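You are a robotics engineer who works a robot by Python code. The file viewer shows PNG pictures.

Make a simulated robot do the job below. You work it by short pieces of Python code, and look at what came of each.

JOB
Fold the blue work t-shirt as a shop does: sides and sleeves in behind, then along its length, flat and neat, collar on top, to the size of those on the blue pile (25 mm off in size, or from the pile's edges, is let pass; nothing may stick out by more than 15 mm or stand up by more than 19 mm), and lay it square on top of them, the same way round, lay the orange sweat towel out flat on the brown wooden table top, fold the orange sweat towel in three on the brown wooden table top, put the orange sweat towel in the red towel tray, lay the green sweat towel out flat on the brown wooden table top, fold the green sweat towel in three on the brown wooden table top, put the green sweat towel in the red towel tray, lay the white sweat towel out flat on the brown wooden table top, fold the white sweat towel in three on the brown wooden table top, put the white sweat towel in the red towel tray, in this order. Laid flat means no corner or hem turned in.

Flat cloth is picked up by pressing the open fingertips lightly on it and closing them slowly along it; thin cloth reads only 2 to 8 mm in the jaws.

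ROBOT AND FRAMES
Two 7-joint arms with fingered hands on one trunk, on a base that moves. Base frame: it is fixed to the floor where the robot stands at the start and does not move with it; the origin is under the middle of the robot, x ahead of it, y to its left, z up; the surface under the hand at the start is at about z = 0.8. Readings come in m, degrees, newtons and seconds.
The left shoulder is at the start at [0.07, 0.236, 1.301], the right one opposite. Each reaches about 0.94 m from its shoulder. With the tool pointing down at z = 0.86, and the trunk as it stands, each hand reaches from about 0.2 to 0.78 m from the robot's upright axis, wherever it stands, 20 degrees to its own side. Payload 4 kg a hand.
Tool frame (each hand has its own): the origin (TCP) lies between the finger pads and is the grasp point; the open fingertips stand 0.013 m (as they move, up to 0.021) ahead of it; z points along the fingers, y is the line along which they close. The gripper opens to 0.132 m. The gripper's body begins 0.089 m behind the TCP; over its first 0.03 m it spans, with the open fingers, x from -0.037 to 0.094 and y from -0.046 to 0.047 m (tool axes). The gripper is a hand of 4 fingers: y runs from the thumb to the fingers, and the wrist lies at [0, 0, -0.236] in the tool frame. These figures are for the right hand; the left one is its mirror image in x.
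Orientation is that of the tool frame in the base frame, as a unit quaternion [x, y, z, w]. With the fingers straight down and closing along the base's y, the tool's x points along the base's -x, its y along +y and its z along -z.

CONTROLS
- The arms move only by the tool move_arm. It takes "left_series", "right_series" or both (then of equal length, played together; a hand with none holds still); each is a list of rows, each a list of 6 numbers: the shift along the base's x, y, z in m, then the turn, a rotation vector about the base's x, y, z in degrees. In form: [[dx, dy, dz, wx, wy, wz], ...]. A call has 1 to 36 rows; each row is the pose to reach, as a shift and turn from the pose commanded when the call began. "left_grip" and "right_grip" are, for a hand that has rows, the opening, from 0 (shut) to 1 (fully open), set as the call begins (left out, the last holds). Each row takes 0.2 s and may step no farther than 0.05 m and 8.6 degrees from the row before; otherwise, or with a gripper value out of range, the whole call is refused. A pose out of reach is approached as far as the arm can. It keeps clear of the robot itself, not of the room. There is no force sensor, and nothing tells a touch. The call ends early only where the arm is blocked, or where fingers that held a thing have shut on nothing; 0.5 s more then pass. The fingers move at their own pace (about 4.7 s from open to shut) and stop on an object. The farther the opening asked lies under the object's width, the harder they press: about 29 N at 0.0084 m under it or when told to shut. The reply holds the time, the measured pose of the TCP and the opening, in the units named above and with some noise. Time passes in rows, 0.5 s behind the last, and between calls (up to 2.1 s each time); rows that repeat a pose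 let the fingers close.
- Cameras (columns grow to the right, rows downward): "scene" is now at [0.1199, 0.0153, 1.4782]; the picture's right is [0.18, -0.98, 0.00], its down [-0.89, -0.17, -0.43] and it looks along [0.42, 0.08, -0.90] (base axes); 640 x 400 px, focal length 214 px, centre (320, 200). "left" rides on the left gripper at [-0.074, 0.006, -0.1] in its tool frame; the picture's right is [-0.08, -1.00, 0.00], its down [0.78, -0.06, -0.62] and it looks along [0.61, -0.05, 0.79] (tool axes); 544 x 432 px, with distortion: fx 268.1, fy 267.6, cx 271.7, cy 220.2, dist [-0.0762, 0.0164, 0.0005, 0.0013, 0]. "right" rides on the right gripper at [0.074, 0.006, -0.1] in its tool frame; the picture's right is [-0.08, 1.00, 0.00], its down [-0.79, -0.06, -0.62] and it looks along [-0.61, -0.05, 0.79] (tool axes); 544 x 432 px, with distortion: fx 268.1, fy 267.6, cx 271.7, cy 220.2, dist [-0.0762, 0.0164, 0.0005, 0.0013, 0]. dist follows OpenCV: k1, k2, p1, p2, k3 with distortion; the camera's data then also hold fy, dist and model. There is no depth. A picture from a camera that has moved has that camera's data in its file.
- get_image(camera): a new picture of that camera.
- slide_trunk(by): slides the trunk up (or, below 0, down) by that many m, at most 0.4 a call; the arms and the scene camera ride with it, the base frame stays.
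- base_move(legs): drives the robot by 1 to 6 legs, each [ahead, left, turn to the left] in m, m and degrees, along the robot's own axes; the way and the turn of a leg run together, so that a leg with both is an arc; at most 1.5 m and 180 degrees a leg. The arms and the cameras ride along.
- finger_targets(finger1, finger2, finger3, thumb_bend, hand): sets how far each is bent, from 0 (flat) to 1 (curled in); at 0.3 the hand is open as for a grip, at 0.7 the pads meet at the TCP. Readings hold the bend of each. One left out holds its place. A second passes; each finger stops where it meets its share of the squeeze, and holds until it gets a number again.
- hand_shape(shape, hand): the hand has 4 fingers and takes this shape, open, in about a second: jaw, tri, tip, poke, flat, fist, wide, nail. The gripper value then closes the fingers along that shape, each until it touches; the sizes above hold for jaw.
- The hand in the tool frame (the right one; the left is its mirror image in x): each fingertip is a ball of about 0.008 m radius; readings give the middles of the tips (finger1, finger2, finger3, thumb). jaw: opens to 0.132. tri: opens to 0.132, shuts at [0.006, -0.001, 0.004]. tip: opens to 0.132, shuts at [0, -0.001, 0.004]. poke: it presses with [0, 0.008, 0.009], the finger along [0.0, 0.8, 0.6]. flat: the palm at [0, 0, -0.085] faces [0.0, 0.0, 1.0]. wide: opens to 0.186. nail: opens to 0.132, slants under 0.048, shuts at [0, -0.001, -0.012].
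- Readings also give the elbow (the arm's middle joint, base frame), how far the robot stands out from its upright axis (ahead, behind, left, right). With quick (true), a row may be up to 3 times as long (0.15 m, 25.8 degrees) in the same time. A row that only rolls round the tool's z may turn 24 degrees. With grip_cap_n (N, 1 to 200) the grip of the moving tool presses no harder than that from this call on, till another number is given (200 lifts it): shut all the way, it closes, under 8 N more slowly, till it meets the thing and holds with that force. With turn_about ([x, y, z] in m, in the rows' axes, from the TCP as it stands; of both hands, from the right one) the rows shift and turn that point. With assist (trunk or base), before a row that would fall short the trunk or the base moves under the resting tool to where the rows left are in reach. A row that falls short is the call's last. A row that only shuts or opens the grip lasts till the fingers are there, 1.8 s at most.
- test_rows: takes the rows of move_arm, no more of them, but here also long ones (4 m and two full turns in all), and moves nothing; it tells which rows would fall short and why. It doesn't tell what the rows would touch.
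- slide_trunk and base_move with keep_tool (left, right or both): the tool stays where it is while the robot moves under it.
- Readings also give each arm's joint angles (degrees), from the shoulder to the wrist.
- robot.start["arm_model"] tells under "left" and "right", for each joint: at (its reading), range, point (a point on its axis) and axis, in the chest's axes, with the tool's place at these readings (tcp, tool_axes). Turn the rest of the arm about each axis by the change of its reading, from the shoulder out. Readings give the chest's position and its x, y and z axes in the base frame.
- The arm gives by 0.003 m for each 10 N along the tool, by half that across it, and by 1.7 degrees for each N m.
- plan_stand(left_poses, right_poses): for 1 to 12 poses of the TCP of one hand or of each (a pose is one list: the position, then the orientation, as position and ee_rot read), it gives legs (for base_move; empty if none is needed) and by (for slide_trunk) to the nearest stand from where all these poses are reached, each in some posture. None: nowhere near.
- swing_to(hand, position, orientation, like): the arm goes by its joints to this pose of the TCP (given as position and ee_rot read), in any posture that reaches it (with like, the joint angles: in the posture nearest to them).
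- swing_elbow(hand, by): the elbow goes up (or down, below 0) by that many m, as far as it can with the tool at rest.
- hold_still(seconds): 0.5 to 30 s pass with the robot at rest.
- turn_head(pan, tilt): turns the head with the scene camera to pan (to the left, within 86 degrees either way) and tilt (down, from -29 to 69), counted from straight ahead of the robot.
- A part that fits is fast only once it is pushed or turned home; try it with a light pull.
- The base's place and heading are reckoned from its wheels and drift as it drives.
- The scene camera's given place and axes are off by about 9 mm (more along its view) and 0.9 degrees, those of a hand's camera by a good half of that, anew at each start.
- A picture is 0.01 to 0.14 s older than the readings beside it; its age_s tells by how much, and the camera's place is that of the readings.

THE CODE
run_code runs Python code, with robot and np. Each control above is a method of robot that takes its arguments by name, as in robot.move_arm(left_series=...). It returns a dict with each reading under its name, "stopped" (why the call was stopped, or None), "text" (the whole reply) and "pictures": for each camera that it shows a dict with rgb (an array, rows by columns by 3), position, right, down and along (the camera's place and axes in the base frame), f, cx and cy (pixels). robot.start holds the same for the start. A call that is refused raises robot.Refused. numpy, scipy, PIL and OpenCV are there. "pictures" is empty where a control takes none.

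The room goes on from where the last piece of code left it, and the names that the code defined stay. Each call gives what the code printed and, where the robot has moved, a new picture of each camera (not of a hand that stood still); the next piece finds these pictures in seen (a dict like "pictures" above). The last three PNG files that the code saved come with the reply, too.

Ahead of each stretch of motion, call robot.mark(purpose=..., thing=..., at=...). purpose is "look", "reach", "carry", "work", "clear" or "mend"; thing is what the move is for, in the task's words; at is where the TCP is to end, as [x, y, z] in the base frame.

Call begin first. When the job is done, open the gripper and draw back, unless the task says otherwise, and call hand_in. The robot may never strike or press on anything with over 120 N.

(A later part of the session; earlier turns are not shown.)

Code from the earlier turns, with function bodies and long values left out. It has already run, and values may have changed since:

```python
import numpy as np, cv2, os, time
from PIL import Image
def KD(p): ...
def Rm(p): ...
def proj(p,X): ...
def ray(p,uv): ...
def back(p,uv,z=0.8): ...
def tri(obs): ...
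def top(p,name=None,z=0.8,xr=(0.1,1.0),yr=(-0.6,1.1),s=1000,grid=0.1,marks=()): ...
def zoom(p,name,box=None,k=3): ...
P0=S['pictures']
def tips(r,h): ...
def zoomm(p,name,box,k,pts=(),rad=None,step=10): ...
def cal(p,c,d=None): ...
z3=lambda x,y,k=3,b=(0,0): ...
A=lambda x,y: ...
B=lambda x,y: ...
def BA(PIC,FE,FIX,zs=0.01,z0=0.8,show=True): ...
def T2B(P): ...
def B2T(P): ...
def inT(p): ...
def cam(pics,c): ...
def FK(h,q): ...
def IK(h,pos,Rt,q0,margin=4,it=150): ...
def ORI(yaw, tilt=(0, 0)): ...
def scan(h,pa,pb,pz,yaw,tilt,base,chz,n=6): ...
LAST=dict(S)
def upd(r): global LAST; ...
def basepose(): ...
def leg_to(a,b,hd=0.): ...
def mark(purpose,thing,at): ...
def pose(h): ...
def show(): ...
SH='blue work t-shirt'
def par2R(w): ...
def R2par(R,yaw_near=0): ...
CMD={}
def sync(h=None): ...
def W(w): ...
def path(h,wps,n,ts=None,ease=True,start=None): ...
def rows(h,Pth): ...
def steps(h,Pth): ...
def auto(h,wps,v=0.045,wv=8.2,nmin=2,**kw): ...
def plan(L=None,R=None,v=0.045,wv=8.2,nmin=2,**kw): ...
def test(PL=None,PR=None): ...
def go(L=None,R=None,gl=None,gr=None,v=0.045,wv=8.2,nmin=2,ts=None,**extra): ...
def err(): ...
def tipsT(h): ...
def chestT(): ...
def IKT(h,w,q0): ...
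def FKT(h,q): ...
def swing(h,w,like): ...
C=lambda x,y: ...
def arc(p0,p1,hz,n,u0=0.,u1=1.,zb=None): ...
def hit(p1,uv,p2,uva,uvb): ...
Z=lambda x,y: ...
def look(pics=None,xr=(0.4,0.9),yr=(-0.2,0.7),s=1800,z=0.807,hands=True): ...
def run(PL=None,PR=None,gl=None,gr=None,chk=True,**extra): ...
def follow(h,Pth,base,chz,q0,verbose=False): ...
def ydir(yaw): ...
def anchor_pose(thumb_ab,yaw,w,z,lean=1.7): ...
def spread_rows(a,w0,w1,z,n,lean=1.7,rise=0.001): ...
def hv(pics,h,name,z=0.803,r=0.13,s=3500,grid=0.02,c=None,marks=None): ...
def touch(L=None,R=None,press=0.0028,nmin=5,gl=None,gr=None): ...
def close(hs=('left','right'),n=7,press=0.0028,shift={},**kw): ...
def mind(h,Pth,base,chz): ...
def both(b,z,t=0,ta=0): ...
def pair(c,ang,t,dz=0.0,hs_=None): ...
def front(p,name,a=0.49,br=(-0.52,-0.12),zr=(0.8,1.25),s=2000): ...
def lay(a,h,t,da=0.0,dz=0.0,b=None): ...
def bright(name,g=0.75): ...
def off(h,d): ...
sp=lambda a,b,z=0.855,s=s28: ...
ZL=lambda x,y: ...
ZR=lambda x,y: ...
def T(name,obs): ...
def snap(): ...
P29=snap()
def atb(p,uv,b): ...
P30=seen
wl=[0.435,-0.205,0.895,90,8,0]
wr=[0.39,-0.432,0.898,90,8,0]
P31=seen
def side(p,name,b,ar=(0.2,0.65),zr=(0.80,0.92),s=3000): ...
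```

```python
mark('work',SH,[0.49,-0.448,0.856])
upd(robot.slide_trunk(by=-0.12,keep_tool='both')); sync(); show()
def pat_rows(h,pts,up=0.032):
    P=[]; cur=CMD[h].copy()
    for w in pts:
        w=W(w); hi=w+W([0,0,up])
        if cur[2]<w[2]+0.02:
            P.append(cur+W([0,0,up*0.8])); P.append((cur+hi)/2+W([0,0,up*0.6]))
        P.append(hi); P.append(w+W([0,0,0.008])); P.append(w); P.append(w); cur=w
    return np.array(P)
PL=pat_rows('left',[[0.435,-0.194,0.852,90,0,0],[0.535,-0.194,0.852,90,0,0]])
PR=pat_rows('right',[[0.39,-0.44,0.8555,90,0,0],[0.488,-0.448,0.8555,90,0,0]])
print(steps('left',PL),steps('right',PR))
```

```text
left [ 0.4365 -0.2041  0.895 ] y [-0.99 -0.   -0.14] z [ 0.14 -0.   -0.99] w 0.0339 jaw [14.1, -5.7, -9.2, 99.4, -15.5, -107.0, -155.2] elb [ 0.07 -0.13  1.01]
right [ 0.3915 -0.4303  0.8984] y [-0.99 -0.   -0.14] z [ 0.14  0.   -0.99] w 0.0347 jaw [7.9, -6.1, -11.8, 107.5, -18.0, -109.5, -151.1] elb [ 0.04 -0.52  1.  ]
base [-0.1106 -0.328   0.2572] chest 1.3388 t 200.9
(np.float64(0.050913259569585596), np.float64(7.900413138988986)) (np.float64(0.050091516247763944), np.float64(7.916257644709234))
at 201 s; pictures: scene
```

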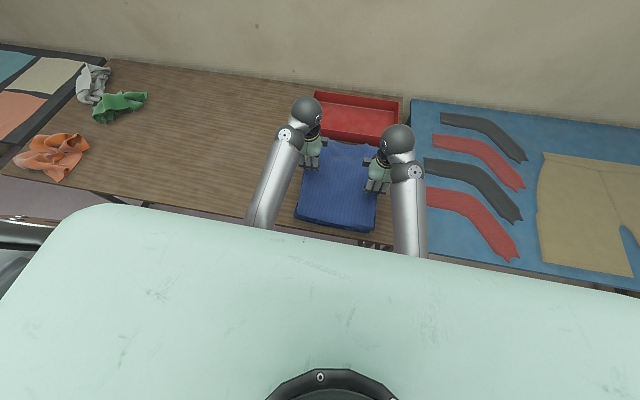

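```python
def pat_rows(h,pts,up=0.032):
    P=[]; cur=CMD[h].copy()
    for w in pts:
        w=W(w); hi=w+W([0,0,up])
        if cur[2]<w[2]+0.02:
            P.append(cur+W([0,0,up*0.9])); P.append(cur*2/3+w/3+W([0,0,up*1.3])); P.append(cur/3+w*2/3+W([0,0,up*1.3]))
        P.append(hi); P.append(w+W([0,0,0.008])); P.append(w); P.append(w); cur=w
    return np.array(P)
PL=pat_rows('left',[[0.435,-0.194,0.852,90,0,0],[0.535,-0.194,0.852,90,0,0]])
PR=pat_rows('right',[[0.39,-0.44,0.8555,90,0,0],[0.488,-0.448,0.8555,90,0,0]])
run(PL,PR); err()
P32=snap()
mark('clear',SH,[0.45,-0.47,0.92])
go([off('left',[0,0,0.03]),[0.47,-0.16,0.92,90,0,0]],[off('right',[0,0,0.03]),[0.44,-0.48,0.92,90,0,0]],nmin=4,ts=[0.4,1])
P33=snap()
Image.fromarray(np.vstack([side(cam(P,'left'),None,-0.445) for P in(P31,P32,P33)])).save('a.png')
Image.fromarray(np.vstack([side(cam(P,'right'),None,-0.19) for P in(P31,P32,P33)])).save('b.png')
top(cam(P33,'scene'),'c.png',z=0.855,xr=(0.15,0.68),yr=(-0.58,-0.06),s=1800,grid=0.05)
```

```text
left meas-cmd mm [-0.8  0.5  2.5] deg [-0.  -0.2 -0.3] w 0.0347 bend [0.6, 0.6, 0.6, 0.59]
right meas-cmd mm [ 0.7 -0.8  3.6] deg [ 0.1 -0.2  0.1] w 0.035 bend [0.59, 0.6, 0.6, 0.6]
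Traceback (most recent call last):
  File "code96", line 14, in <module>
    go([off('left',[0,0,0.03]),[0.47,-0.16,0.92,90,0,0]],[off('right',[0,0,0.03]),[0.44,-0.48,0.92,90,0,0]],nmin=4,ts=[0.4,1])
    ~~^^^^^^^^^^^^^^^^^^^^^^^^^^^^^^^^^^^^^^^^^^^^^^^^^^^^^^^^^^^^^^^^^^^^^^^^^^^^^^^^^^^^^^^^^^^^^^^^^^^^^^^^^^^^^^^^^^^^^^^^
  File "code11", line 65, in go
    PL,PR=plan(L,R,v,wv,nmin,ts=ts); return run(PL,PR,gl,gr,**extra)
                                            ~~~^^^^^^^^^^^^^^^^^^^^^
  File "code30", line 9, in run
    if not t.startswith('every row'): raise RuntimeError(t)
                                      ^^^^^^^^^^^^^^^^^^^^^
RuntimeError: right hand would fall short: row 4 (row 4: joint 6, 7 at its end (1 is at the shoulder); short by 0.011 m and 0.0 degrees; another posture of the arm reaches the last pose; with assist the robot looks for a place from which the rows are in reach)
left fingertips at the last pose, as now bent (base frame): [[0.463, -0.034, 0.915], [0.468, -0.057, 0.915], [0.474, -0.079, 0.915], [0.519, -0.045, 0.916]]
right fingertips at the last pose, as now bent (base frame): [[0.515, -0.399, 0.915], [0.51, -0.376, 0.915], [0.505, -0.354, 0.915], [0.56, -0.365, 0.916]]
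at 204 s; pictures: scene, right, left
```

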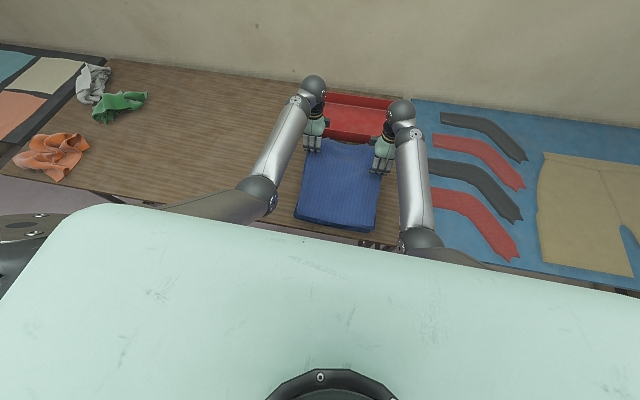

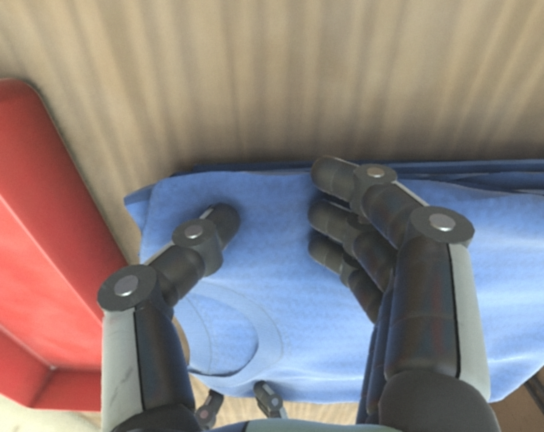

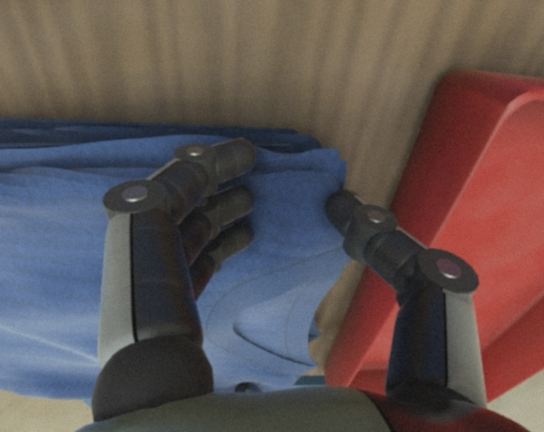

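```python
mark('clear',SH,[0.46,-0.46,0.92])
go([off('left',[0,0,0.03,0,3]),[0.47,-0.17,0.92,90,12,0]],[off('right',[0,0,0.03,0,3]),[0.45,-0.465,0.92,90,12,0]],nmin=4,ts=[0.4,1])
P33=snap()
Image.fromarray(np.vstack([side(cam(P,'left'),None,-0.445) for P in(P31,P32,P33)])).save('a.png')
Image.fromarray(np.vstack([side(cam(P,'right'),None,-0.19) for P in(P31,P32,P33)])).save('b.png')
top(cam(P33,'scene'),'c.png',z=0.855,xr=(0.15,0.68),yr=(-0.58,-0.06),s=1800,grid=0.05)
```

```text
at 205 s; pictures: scene, right, left, a.png, b.png, c.png
```

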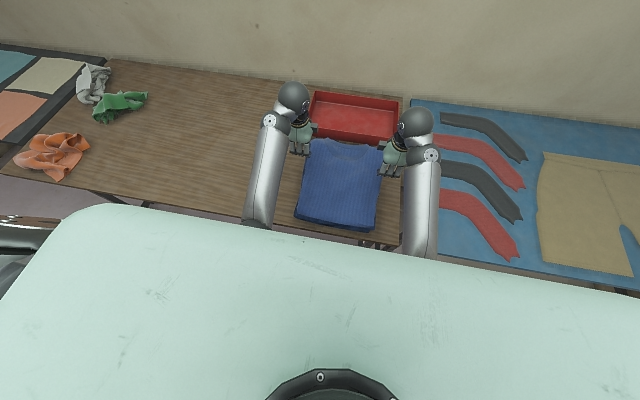

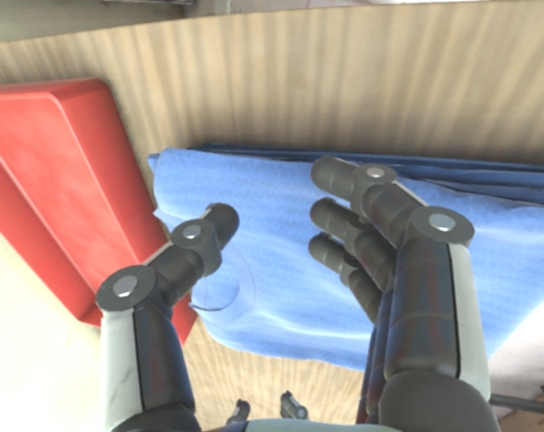

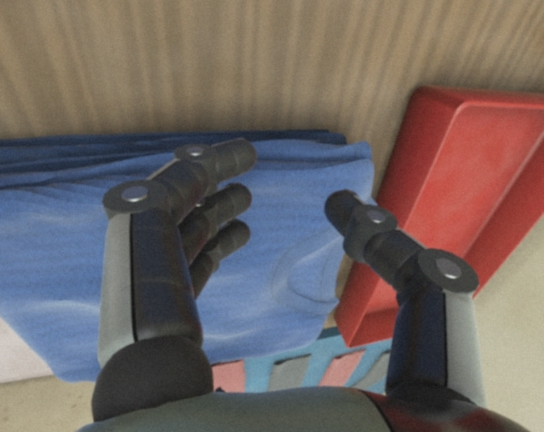

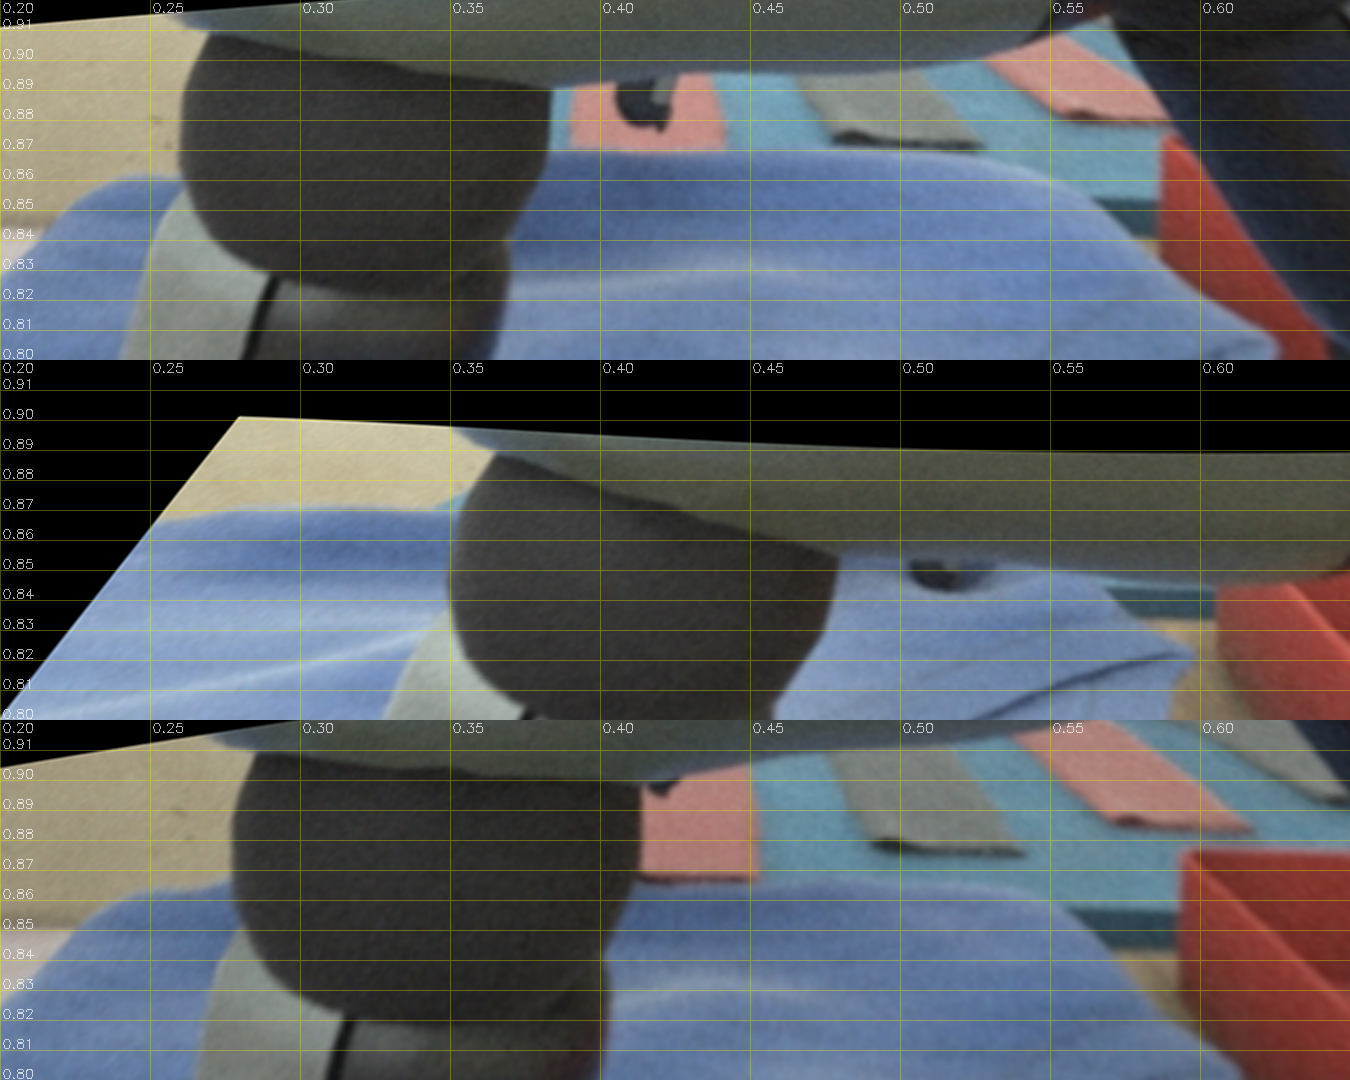

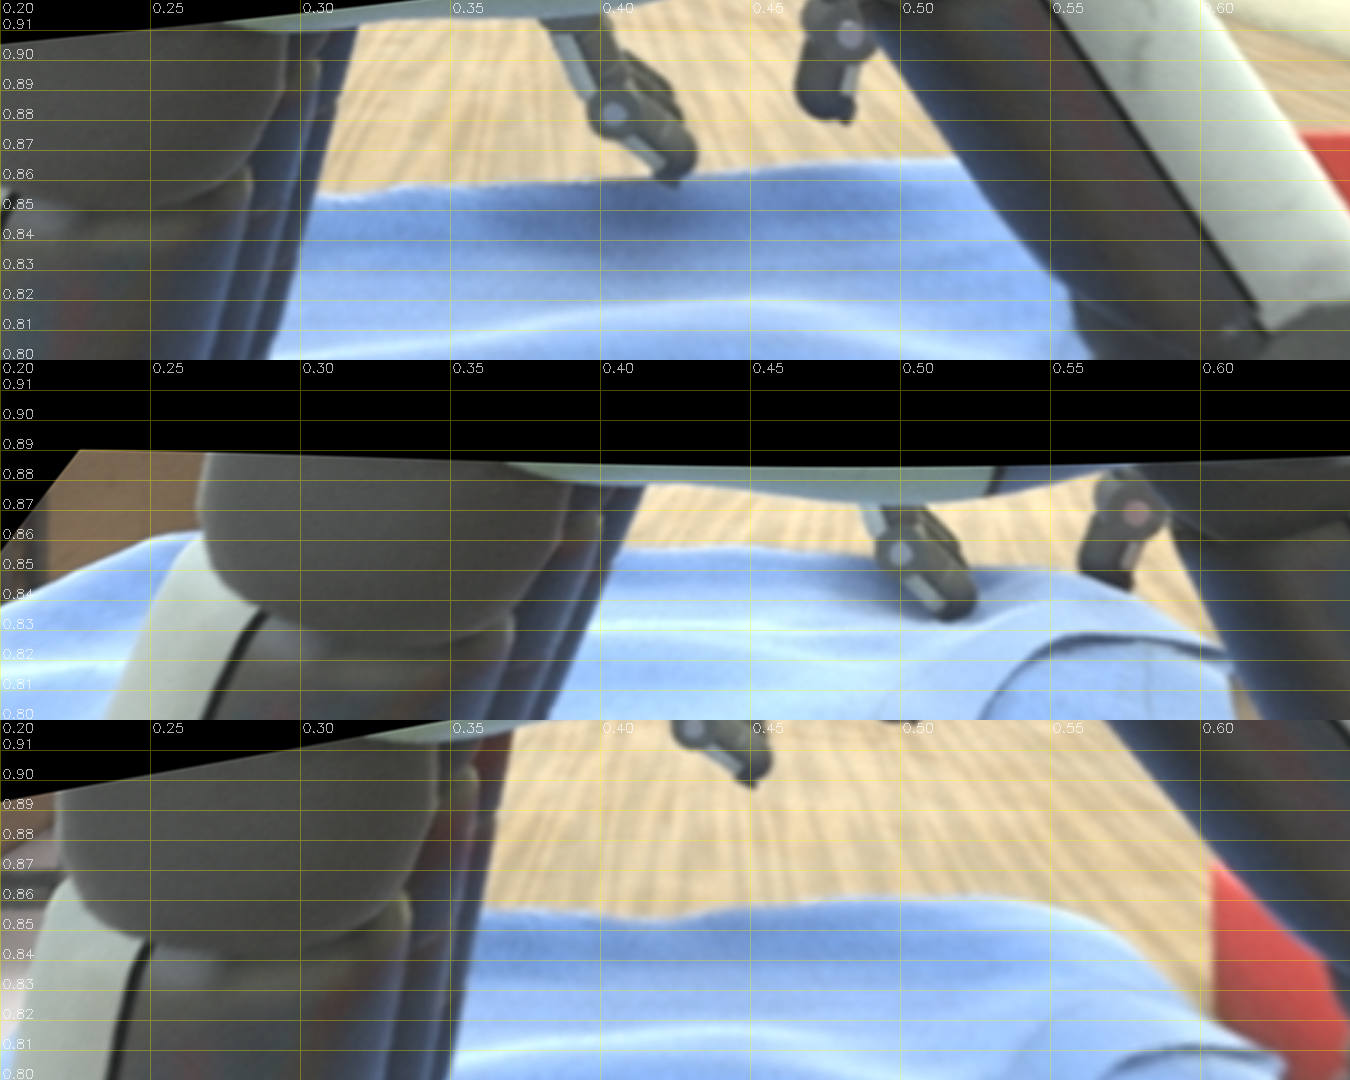

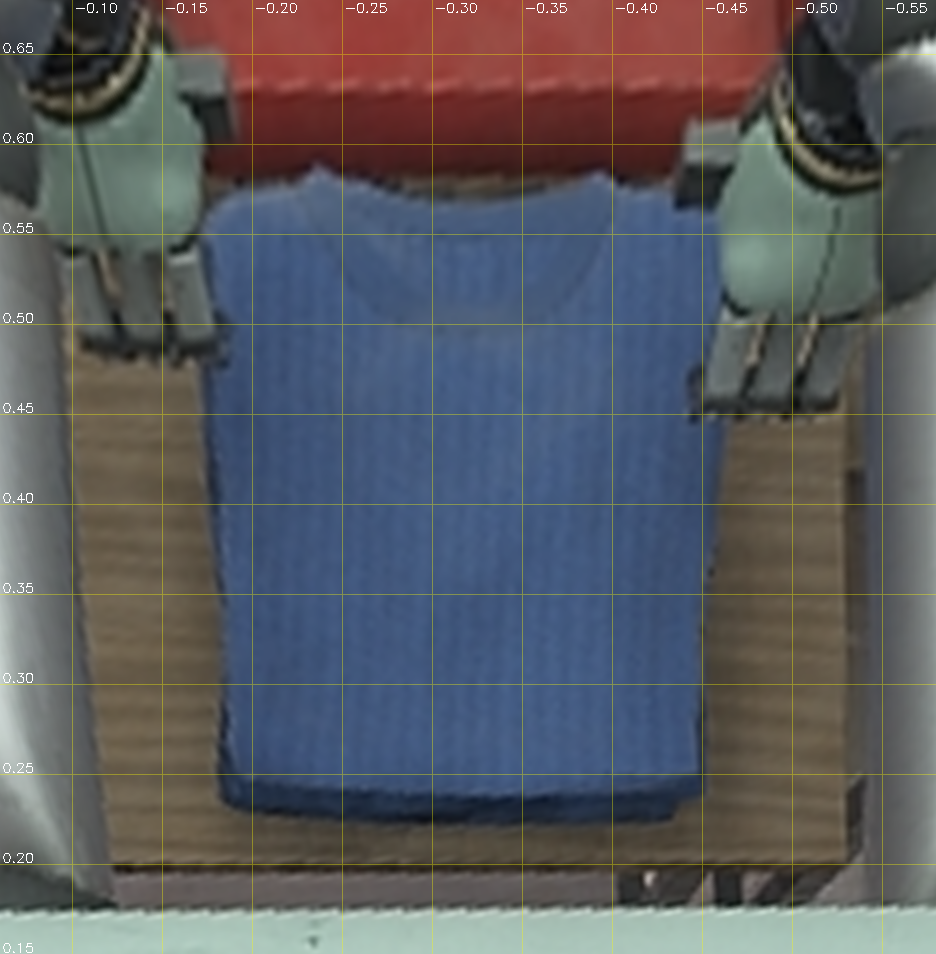

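```python
show()
def snapavg(n=6):
    S=[snap() for i in range(n)]; d={}
    for c in S[0]:
        d[c]=dict(S[-1][c]); d[c]['rgb']=np.clip(np.mean([s[c]['rgb'].astype(float) for s in S],0),0,255).round().astype(np.uint8)
    return d
P34=snapavg(3)
zoom(P34['right'],'a.png',(130,120,544,260),3)
zoom(P34['left'],'b.png',(0,110,400,400),3)
zoom(P34['scene'],'c.png',(285,130,405,240),9); bright('c.png')
```

```text
left [ 0.468  -0.1695  0.9196] y [-0.98  0.01 -0.21] z [ 0.21  0.   -0.98] w 0.0347 jaw [17.4, -7.3, -0.7, 99.3, -27.2, -106.2, -152.7] elb [ 0.09 -0.13  1.02]
right [ 0.4491 -0.465   0.9192] y [-0.98 -0.   -0.21] z [ 0.21 -0.   -0.98] w 0.0353 jaw [14.5, -5.5, -6.2, 103.2, -19.2, -106.7, -155.3] elb [ 0.07 -0.52  1.01]
base [-0.1107 -0.328   0.2572] chest 1.3366 t 205.0
at 205 s; pictures: a.png, b.png, c.png
```

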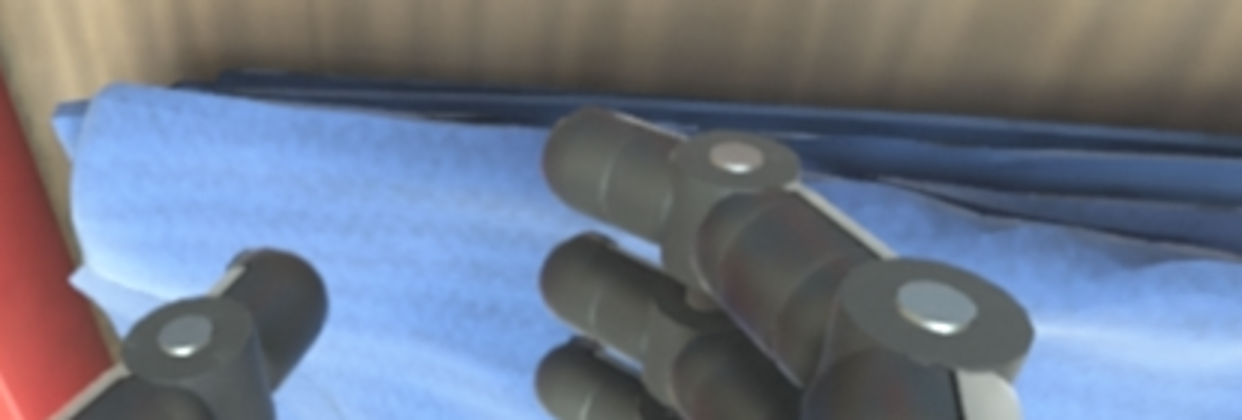

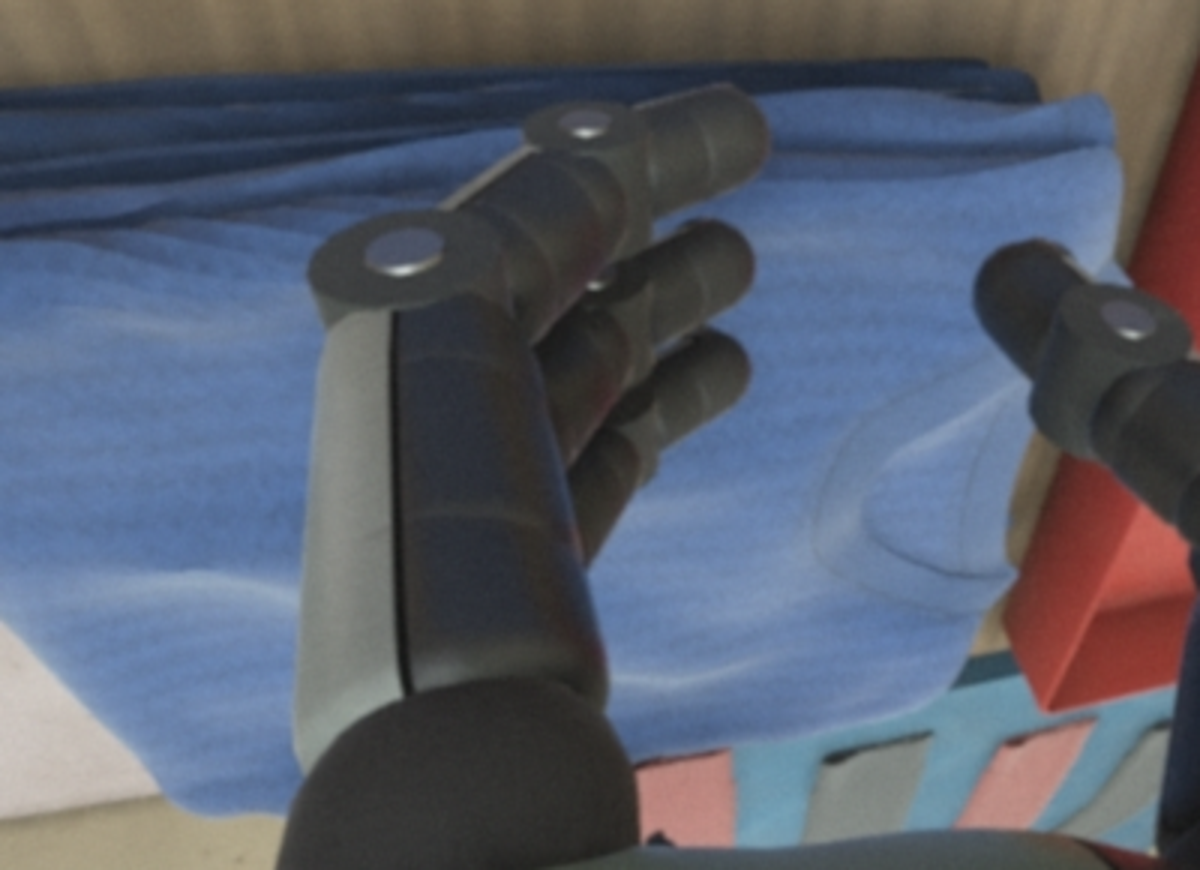

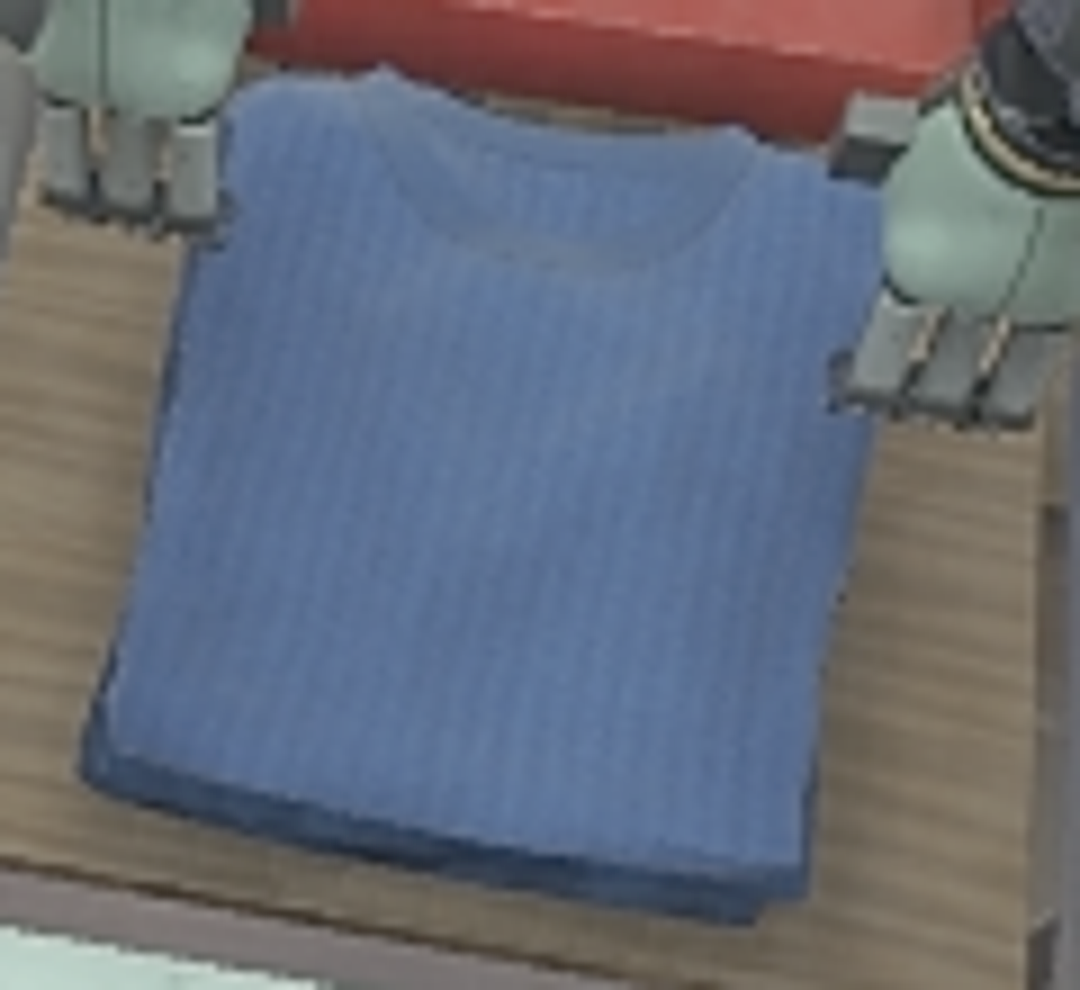

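```python
for h in('left','right'):
    m=robot.start['arm_model'][h]
    print(h,[ (j['range']) for j in (m['joints'] if 'joints' in m else m)] if not isinstance(m,dict) or 'joints' in m else m.keys())
def tipoff(w,op=0.035): return par2R(W(w)).apply([0,0.008+op/2,0.005])
for h,yaw,tb,b in(('right',175,38,-0.44),('right',-5,-38,-0.45),('left',4,-38,-0.2)):
    w0=W([0.55,b,0.91,yaw,0,tb]); w1=W([0.28,b,0.87,yaw,0,tb])
    P=plan(**{('L' if h=='left' else 'R'):[w0,w0-W([0,0,0.04]),w1]})
    print(h,yaw,tipoff(w0)); test(*P)
```

```text
left dict_keys(['at', 'range', 'point', 'axis', 'slides', 'tcp', 'tool_axes'])
right dict_keys(['at', 'range', 'point', 'axis', 'slides', 'tcp', 'tool_axes'])
right 175 [-0.00222247 -0.0169395  -0.01957968]
26 rows: right hand would fall short: row 2, 3, 4, 5, 6, 7, 8, 9, 10, 11, 12, 13, 14, 15, 16, 17, 18, 19, 20, 21, 22, 23, 24, 25, 26 (row 2: the arm would meet the robot's body; short by 0.007 m and 6.0 degrees; another posture of the arm reaches the last pose; with assist the robot looks for a place from which the rows are in reach)
right fingertips at the last pose, as now bent (base frame): [[0.394, -0.381, 0.849], [0.371, -0.384, 0.849], [0.349, -0.387, 0.852], [0.367, -0.344, 0.883]]
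right -5 [ 0.00222247  0.0169395  -0.01957968]
28 rows: right hand would fall short: row 24, 25, 26, 27, 28 (row 24: joint 6 at its end (1 is at the shoulder); short by 0.037 m and 0.0 degrees; another posture of the arm reaches the last pose; with assist the robot looks for a place from which the rows are in reach)
right fingertips at the last pose, as now bent (base frame): [[0.348, -0.363, 0.849], [0.371, -0.36, 0.849], [0.393, -0.357, 0.852], [0.375, -0.401, 0.883]]
left 4 [-0.00177879  0.01696702 -0.01960118]
26 rows: left hand would fall short: row 2, 3, 4, 5, 6, 7, 8, 9, 10, 11, 12, 13, 14, 15, 16, 17, 18, 19, 20, 21, 22, 23, 24, 25, 26 (row 2: the arm would meet the robot's body; short by 0.006 m and 6.0 degrees; another posture of the arm reaches the last pose; with assist the robot looks for a place from which the rows are in reach)
left fingertips at the last pose, as now bent (base frame): [[0.333, -0.11, 0.85], [0.31, -0.116, 0.849], [0.288, -0.123, 0.85], [0.323, -0.155, 0.884]]
at 205 s; pictures: scene
```

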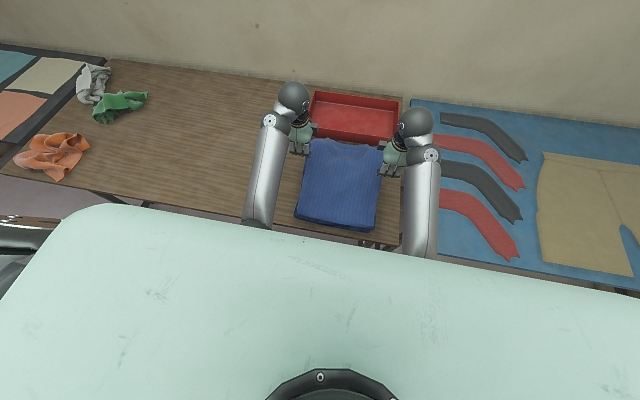

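```python
for h in('left','right'): print(h,robot.start['arm_model'][h]['range'])
bp=basepose()
for chz in(1.336,1.38,1.42,1.456):
  for h,yaw,tb,b in(('right',175,38,-0.44),('right',-5,-38,-0.465)):
    w0=W([0.54,b,0.91,yaw,0,tb]); w1=W([0.28,b+0.015,0.87,yaw,0,tb])
    P=path(h,[w0,w0-W([0,0,0.04]),w1,w1+W([0,0,0.03])],30)
    print(chz,h,yaw,follow(h,P,bp,chz,LAST[h+'_joint angles']))
```

```text
left [[-66.0, 170.0], [-23.0, 147.0], [-147.0, 147.0], [2.0, 144.0], [-84.0, 84.0], [-115.0, 115.0], [-172.0, 172.0]]
right [[-66.0, 170.0], [-23.0, 147.0], [-147.0, 147.0], [2.0, 144.0], [-84.0, 84.0], [-115.0, 115.0], [-172.0, 172.0]]
1.336 right 175 (np.float64(108.9), [16, -8, -3, 100, -21, -107, -161], [51, 58, -79, 118, -48, -3, -128])
1.336 right -5 (np.float64(59.0), [17, -4, -10, 100, -17, -107, -148], [12, 25, -54, 119, 0, -112, -37])
1.38 right 175 (np.float64(27.2), [14, -6, -4, 96, -21, -100, -159], [38, 54, -68, 111, -51, -6, -137])
1.38 right -5 (np.float64(99.5), [15, -2, -12, 96, -16, -101, -147], [49, -20, -27, 5, -81, -112, 37])
1.42 right 175 (np.float64(3.3), [13, -4, -6, 91, -21, -94, -158], [48, 53, -88, 106, -38, -2, -138])
1.42 right -5 (np.float64(68.1), [14, 0, -14, 91, -15, -95, -146], [47, -20, -29, 5, -81, -112, 39])
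1.456 right 175 (np.float64(0.0), [13, -2, -8, 87, -20, -88, -157], [71, 45, -126, 102, -14, 3, -129])
1.456 right -5 (np.float64(46.6), [14, 2, -16, 86, -12, -89, -146], [42, -20, -35, 9, -81, -112, 41])
at 205 s; pictures: none, as the robot has not moved
```

```python
def pats(h,pts,up=0.03,first=None):
    P=[] if first is None else list(first); cur=CMD[h].copy() if first is None else np.array(first[-1])
    for w in pts:
        w=W(w); hi=w+W([0,0,up])
        if cur[2]<w[2]+0.015:
            P.append(cur+W([0,0,up*0.9])); P.append((cur+w)/2+W([0,0,up*1.3]))
            P.append(hi)
        P.append(w+W([0,0,0.007])); P.append(w); P.append(w); cur=w
    return np.array(P)
pl_=[[0.535,-0.176,0.852,181,0,0],[0.47,-0.176,0.852,182,0,0],[0.405,-0.178,0.852,182,0,0]]
pr_=[[0.535,-0.466,0.8555,-2,0,0],[0.47,-0.464,0.8555,-4,0,0],[0.405,-0.458,0.8555,-6,0,0]]
FL,FR=plan([[0.51,-0.172,0.92,140,6,0],W(pl_[0])+W([0,0,0.04])],[[0.5,-0.466,0.92,40,6,0],W(pr_[0])+W([0,0,0.04])],wv=8.3)
PL=pats('left',pl_,first=FL); PR=pats('right',pr_,first=FR)
print(steps('left',PL),steps('right',PR)); test(PL,PR)
```

```text
(np.float64(0.03465905365124672), np.float64(8.000730982489793)) (np.float64(0.03477427209878013), np.float64(8.08724623771193))
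29 rows: every row is in reach
left fingertips at the last pose, as now bent (base frame): [[0.417, -0.113, 0.847], [0.439, -0.108, 0.846], [0.462, -0.102, 0.846], [0.426, -0.057, 0.848]]
right fingertips at the last pose, as now bent (base frame): [[0.47, -0.334, 0.85], [0.493, -0.331, 0.849], [0.516, -0.33, 0.85], [0.499, -0.384, 0.852]]
at 205 s; pictures: scene
```

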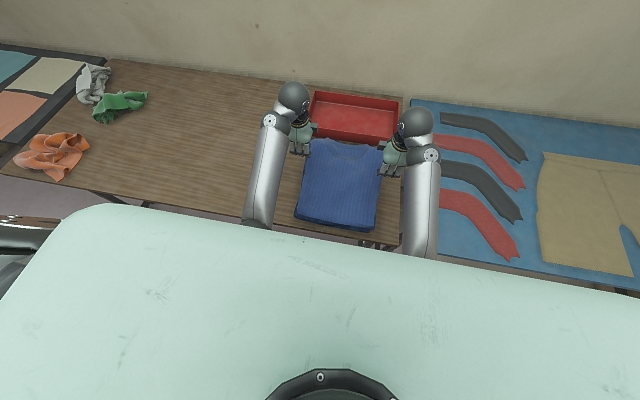

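```python
mark('work',SH,pr_[0][:3])
run(FL,FR,gl=0,gr=0); show()
P35=snap()
hv(P35,'left','a.png',z=0.855,r=0.1,marks=tipsT('left')); hv(P35,'right','b.png',z=0.86,r=0.1,marks=tipsT('right'))
```

```text
left [ 0.5339 -0.1758  0.8922] y [ 0.01 -1.   -0.  ] z [-0.  0. -1.] w 0.0 jaw [34.8, -4.1, -10.4, 69.9, 9.0, -104.8, -86.9] elb [ 0.18 -0.12  1.07]
right [ 0.5341 -0.4665  0.8956] y [ 0.04  1.   -0.  ] z [-0. -0. -1.] w 0.0 jaw [35.5, -4.1, -12.7, 69.2, 14.8, -105.3, -89.5] elb [ 0.18 -0.53  1.07]
base [-0.1106 -0.328   0.2572] chest 1.3368 t 209.0
at 209 s; pictures: scene, right, left, a.png, b.png
```

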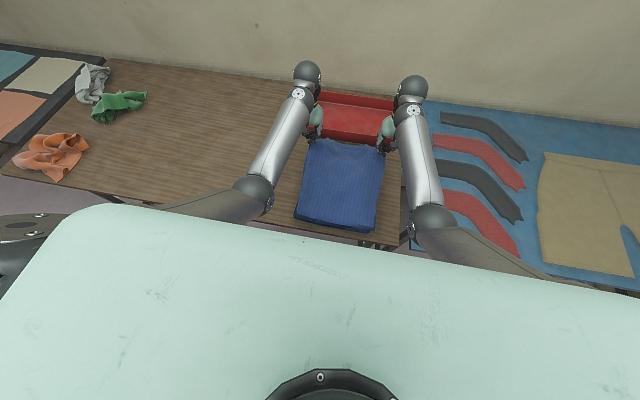

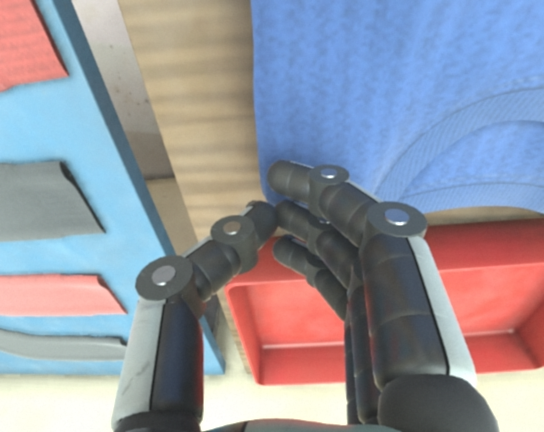

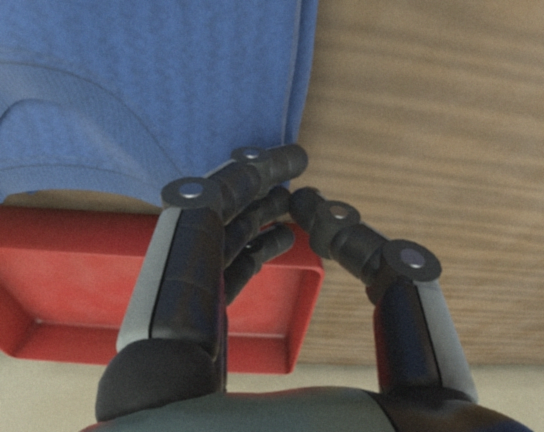

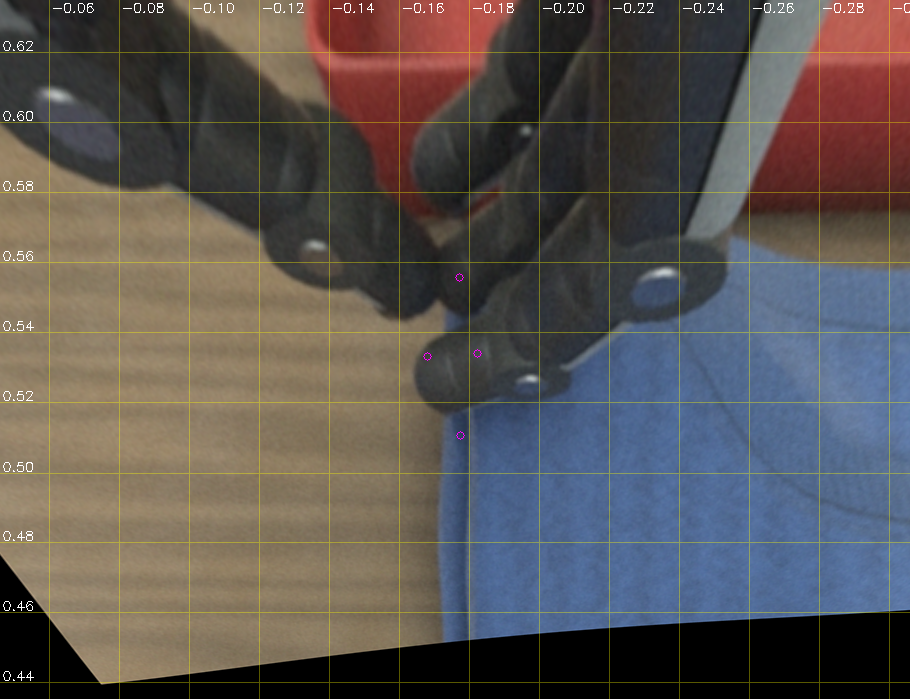

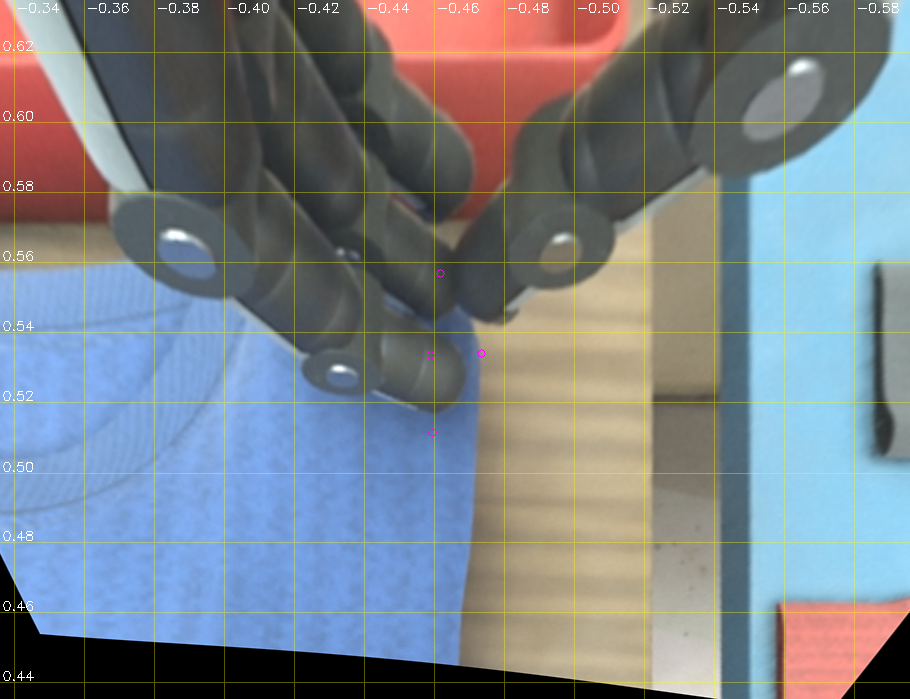

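```python
def tv(P,h,z,xr,yr,s=3000):
    top(cam(P,h),'t.png',z=z,xr=xr,yr=yr,s=s,grid=0.02); bright('t.png',0.7); return np.array(Image.open('t.png'))
Image.fromarray(np.hstack([tv(P,'right',0.83,(0.22,0.62),(-0.5,-0.4)) for P in(P29,P30,P31,P32,P34)])).save('a.png')
Image.fromarray(np.hstack([tv(P,'left',0.83,(0.22,0.62),(-0.24,-0.14)) for P in(P29,P30,P31,P32,P34)])).save('b.png')
for P in(P29,P30,P31,P32,P34,P35): print(np.round(cam(P,'right')['position'],3),np.round(cam(P,'left')['position'],3))
Image.fromarray(np.hstack([tv(P0,'scene',0.83,(0.2,0.65),(-0.52,-0.12),1600),tv(P34,'scene',0.855,(0.2,0.65),(-0.52,-0.12),1600)])).save('c.png')
```

```text
[ 0.209 -0.518  1.088] [ 0.188 -0.12   1.085]
[ 0.283 -0.504  0.96 ] [ 0.32  -0.136  0.961]
[ 0.37  -0.511  0.997] [ 0.407 -0.13   0.998]
[ 0.481 -0.529  0.96 ] [ 0.52  -0.12   0.961]
[ 0.421 -0.545  1.017] [ 0.432 -0.096  1.02 ]
[ 0.454 -0.456  0.997] [ 0.461 -0.192  0.998]
at 209 s; pictures: b.png, t.png, c.png
```

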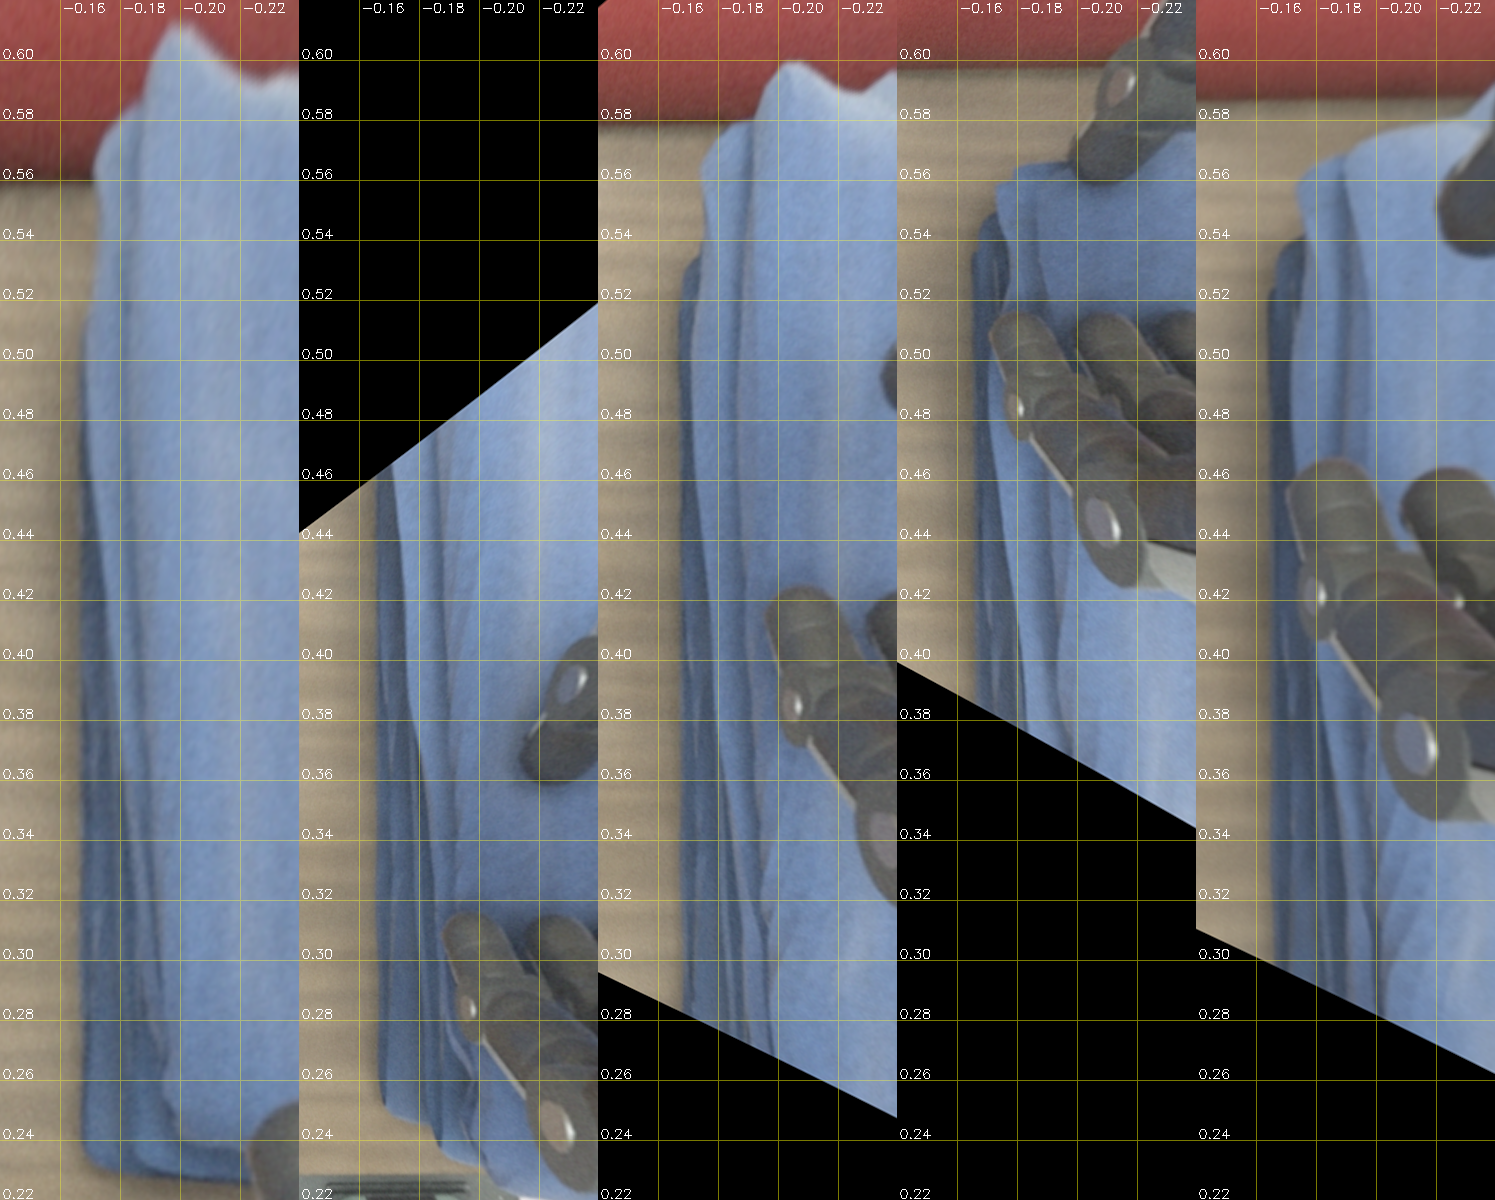

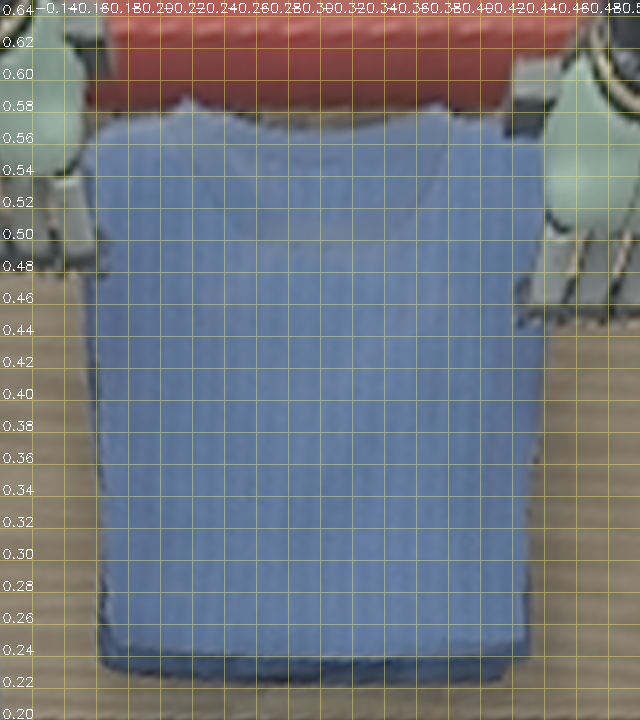

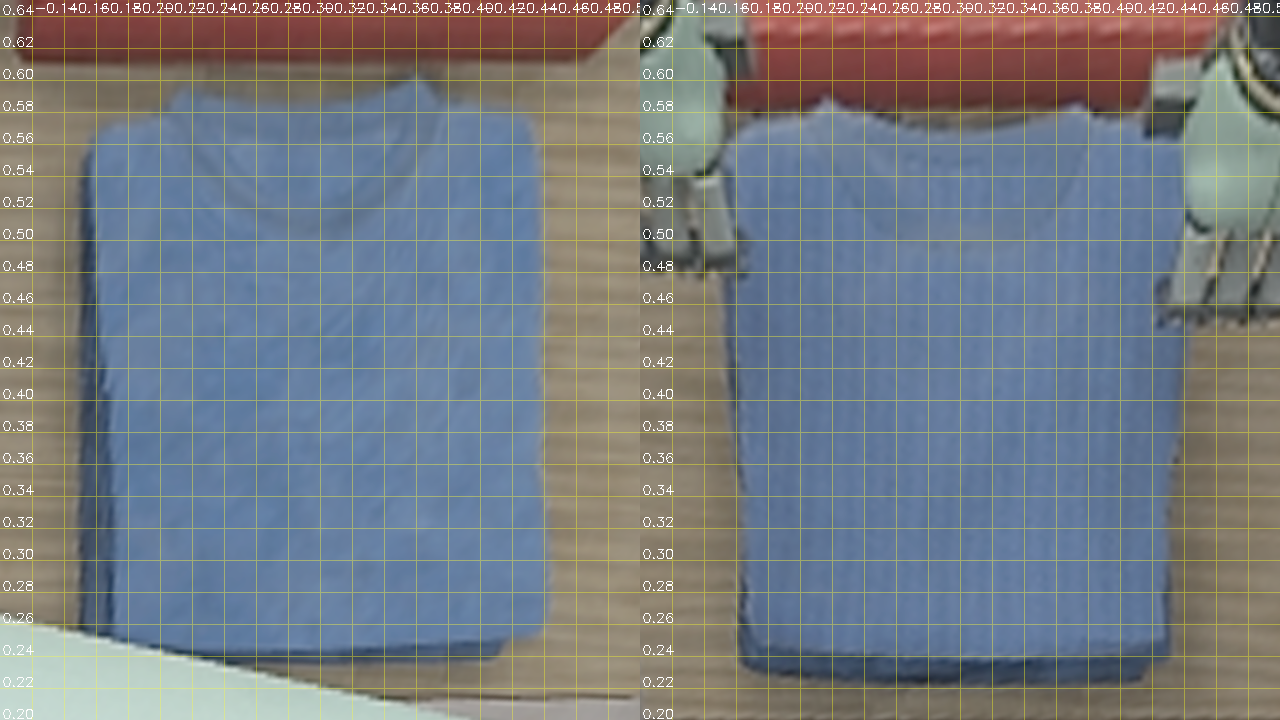

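```python
PL=np.array([W([0.53,-0.186,0.872,181]),W([0.53,-0.186,0.857,181]),W([0.53,-0.186,0.8565,181]),W([0.53,-0.1815,0.8565,181]),W([0.53,-0.177,0.856,181]),W([0.53,-0.177,0.852,181]),W([0.53,-0.177,0.852,181])])
PR=np.array([W([0.53,-0.471,0.876,-2]),W([0.53,-0.471,0.8615,-2]),W([0.53,-0.471,0.861,-2]),W([0.53,-0.4665,0.861,-2]),W([0.53,-0.462,0.8605,-2]),W([0.53,-0.462,0.8555,-2]),W([0.53,-0.462,0.8555,-2])])
pl_=[[0.465,-0.177,0.852,182,0,0],[0.40,-0.180,0.852,182,0,0]]
pr_=[[0.465,-0.461,0.8555,-4,0,0],[0.40,-0.454,0.8555,-6,0,0]]
PL=pats('left',pl_,first=PL); PR=pats('right',pr_,first=PR)
PL=np.r_[PL,[PL[-1]+W([0,0,0.025])],[PL[-1]+W([-0.005,0,0.035])]]; PR=np.r_[PR,[PR[-1]+W([0,0,0.025])],[PR[-1]+W([-0.005,0,0.035])]]
mark('work',SH,pr_[-1][:3])
run(PL,PR); show()
P36=snap()
hv(P36,'left','a.png',z=0.855,r=0.13,c=(0.45,-0.24),marks=tipsT('left')); hv(P36,'right','b.png',z=0.86,r=0.13,c=(0.45,-0.41),marks=tipsT('right'))
```

```text
left [ 0.3941 -0.1791  0.8869] y [ 0.03 -1.   -0.  ] z [-0.  0. -1.] w 0.0542 jaw [13.1, 1.7, -17.6, 102.4, 12.4, -115.0, -82.8] elb [ 0.07 -0.09  1.  ]
right [ 0.3943 -0.4543  0.8906] y [ 0.11  0.99 -0.  ] z [-0. -0. -1.] w 0.0 jaw [13.9, 1.0, -19.2, 101.9, 12.3, -115.4, -76.6] elb [ 0.07 -0.56  1.01]
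base [-0.1107 -0.328   0.2572] chest 1.3363 t 213.8
at 216 s; pictures: scene, right, left, a.png, b.png
```

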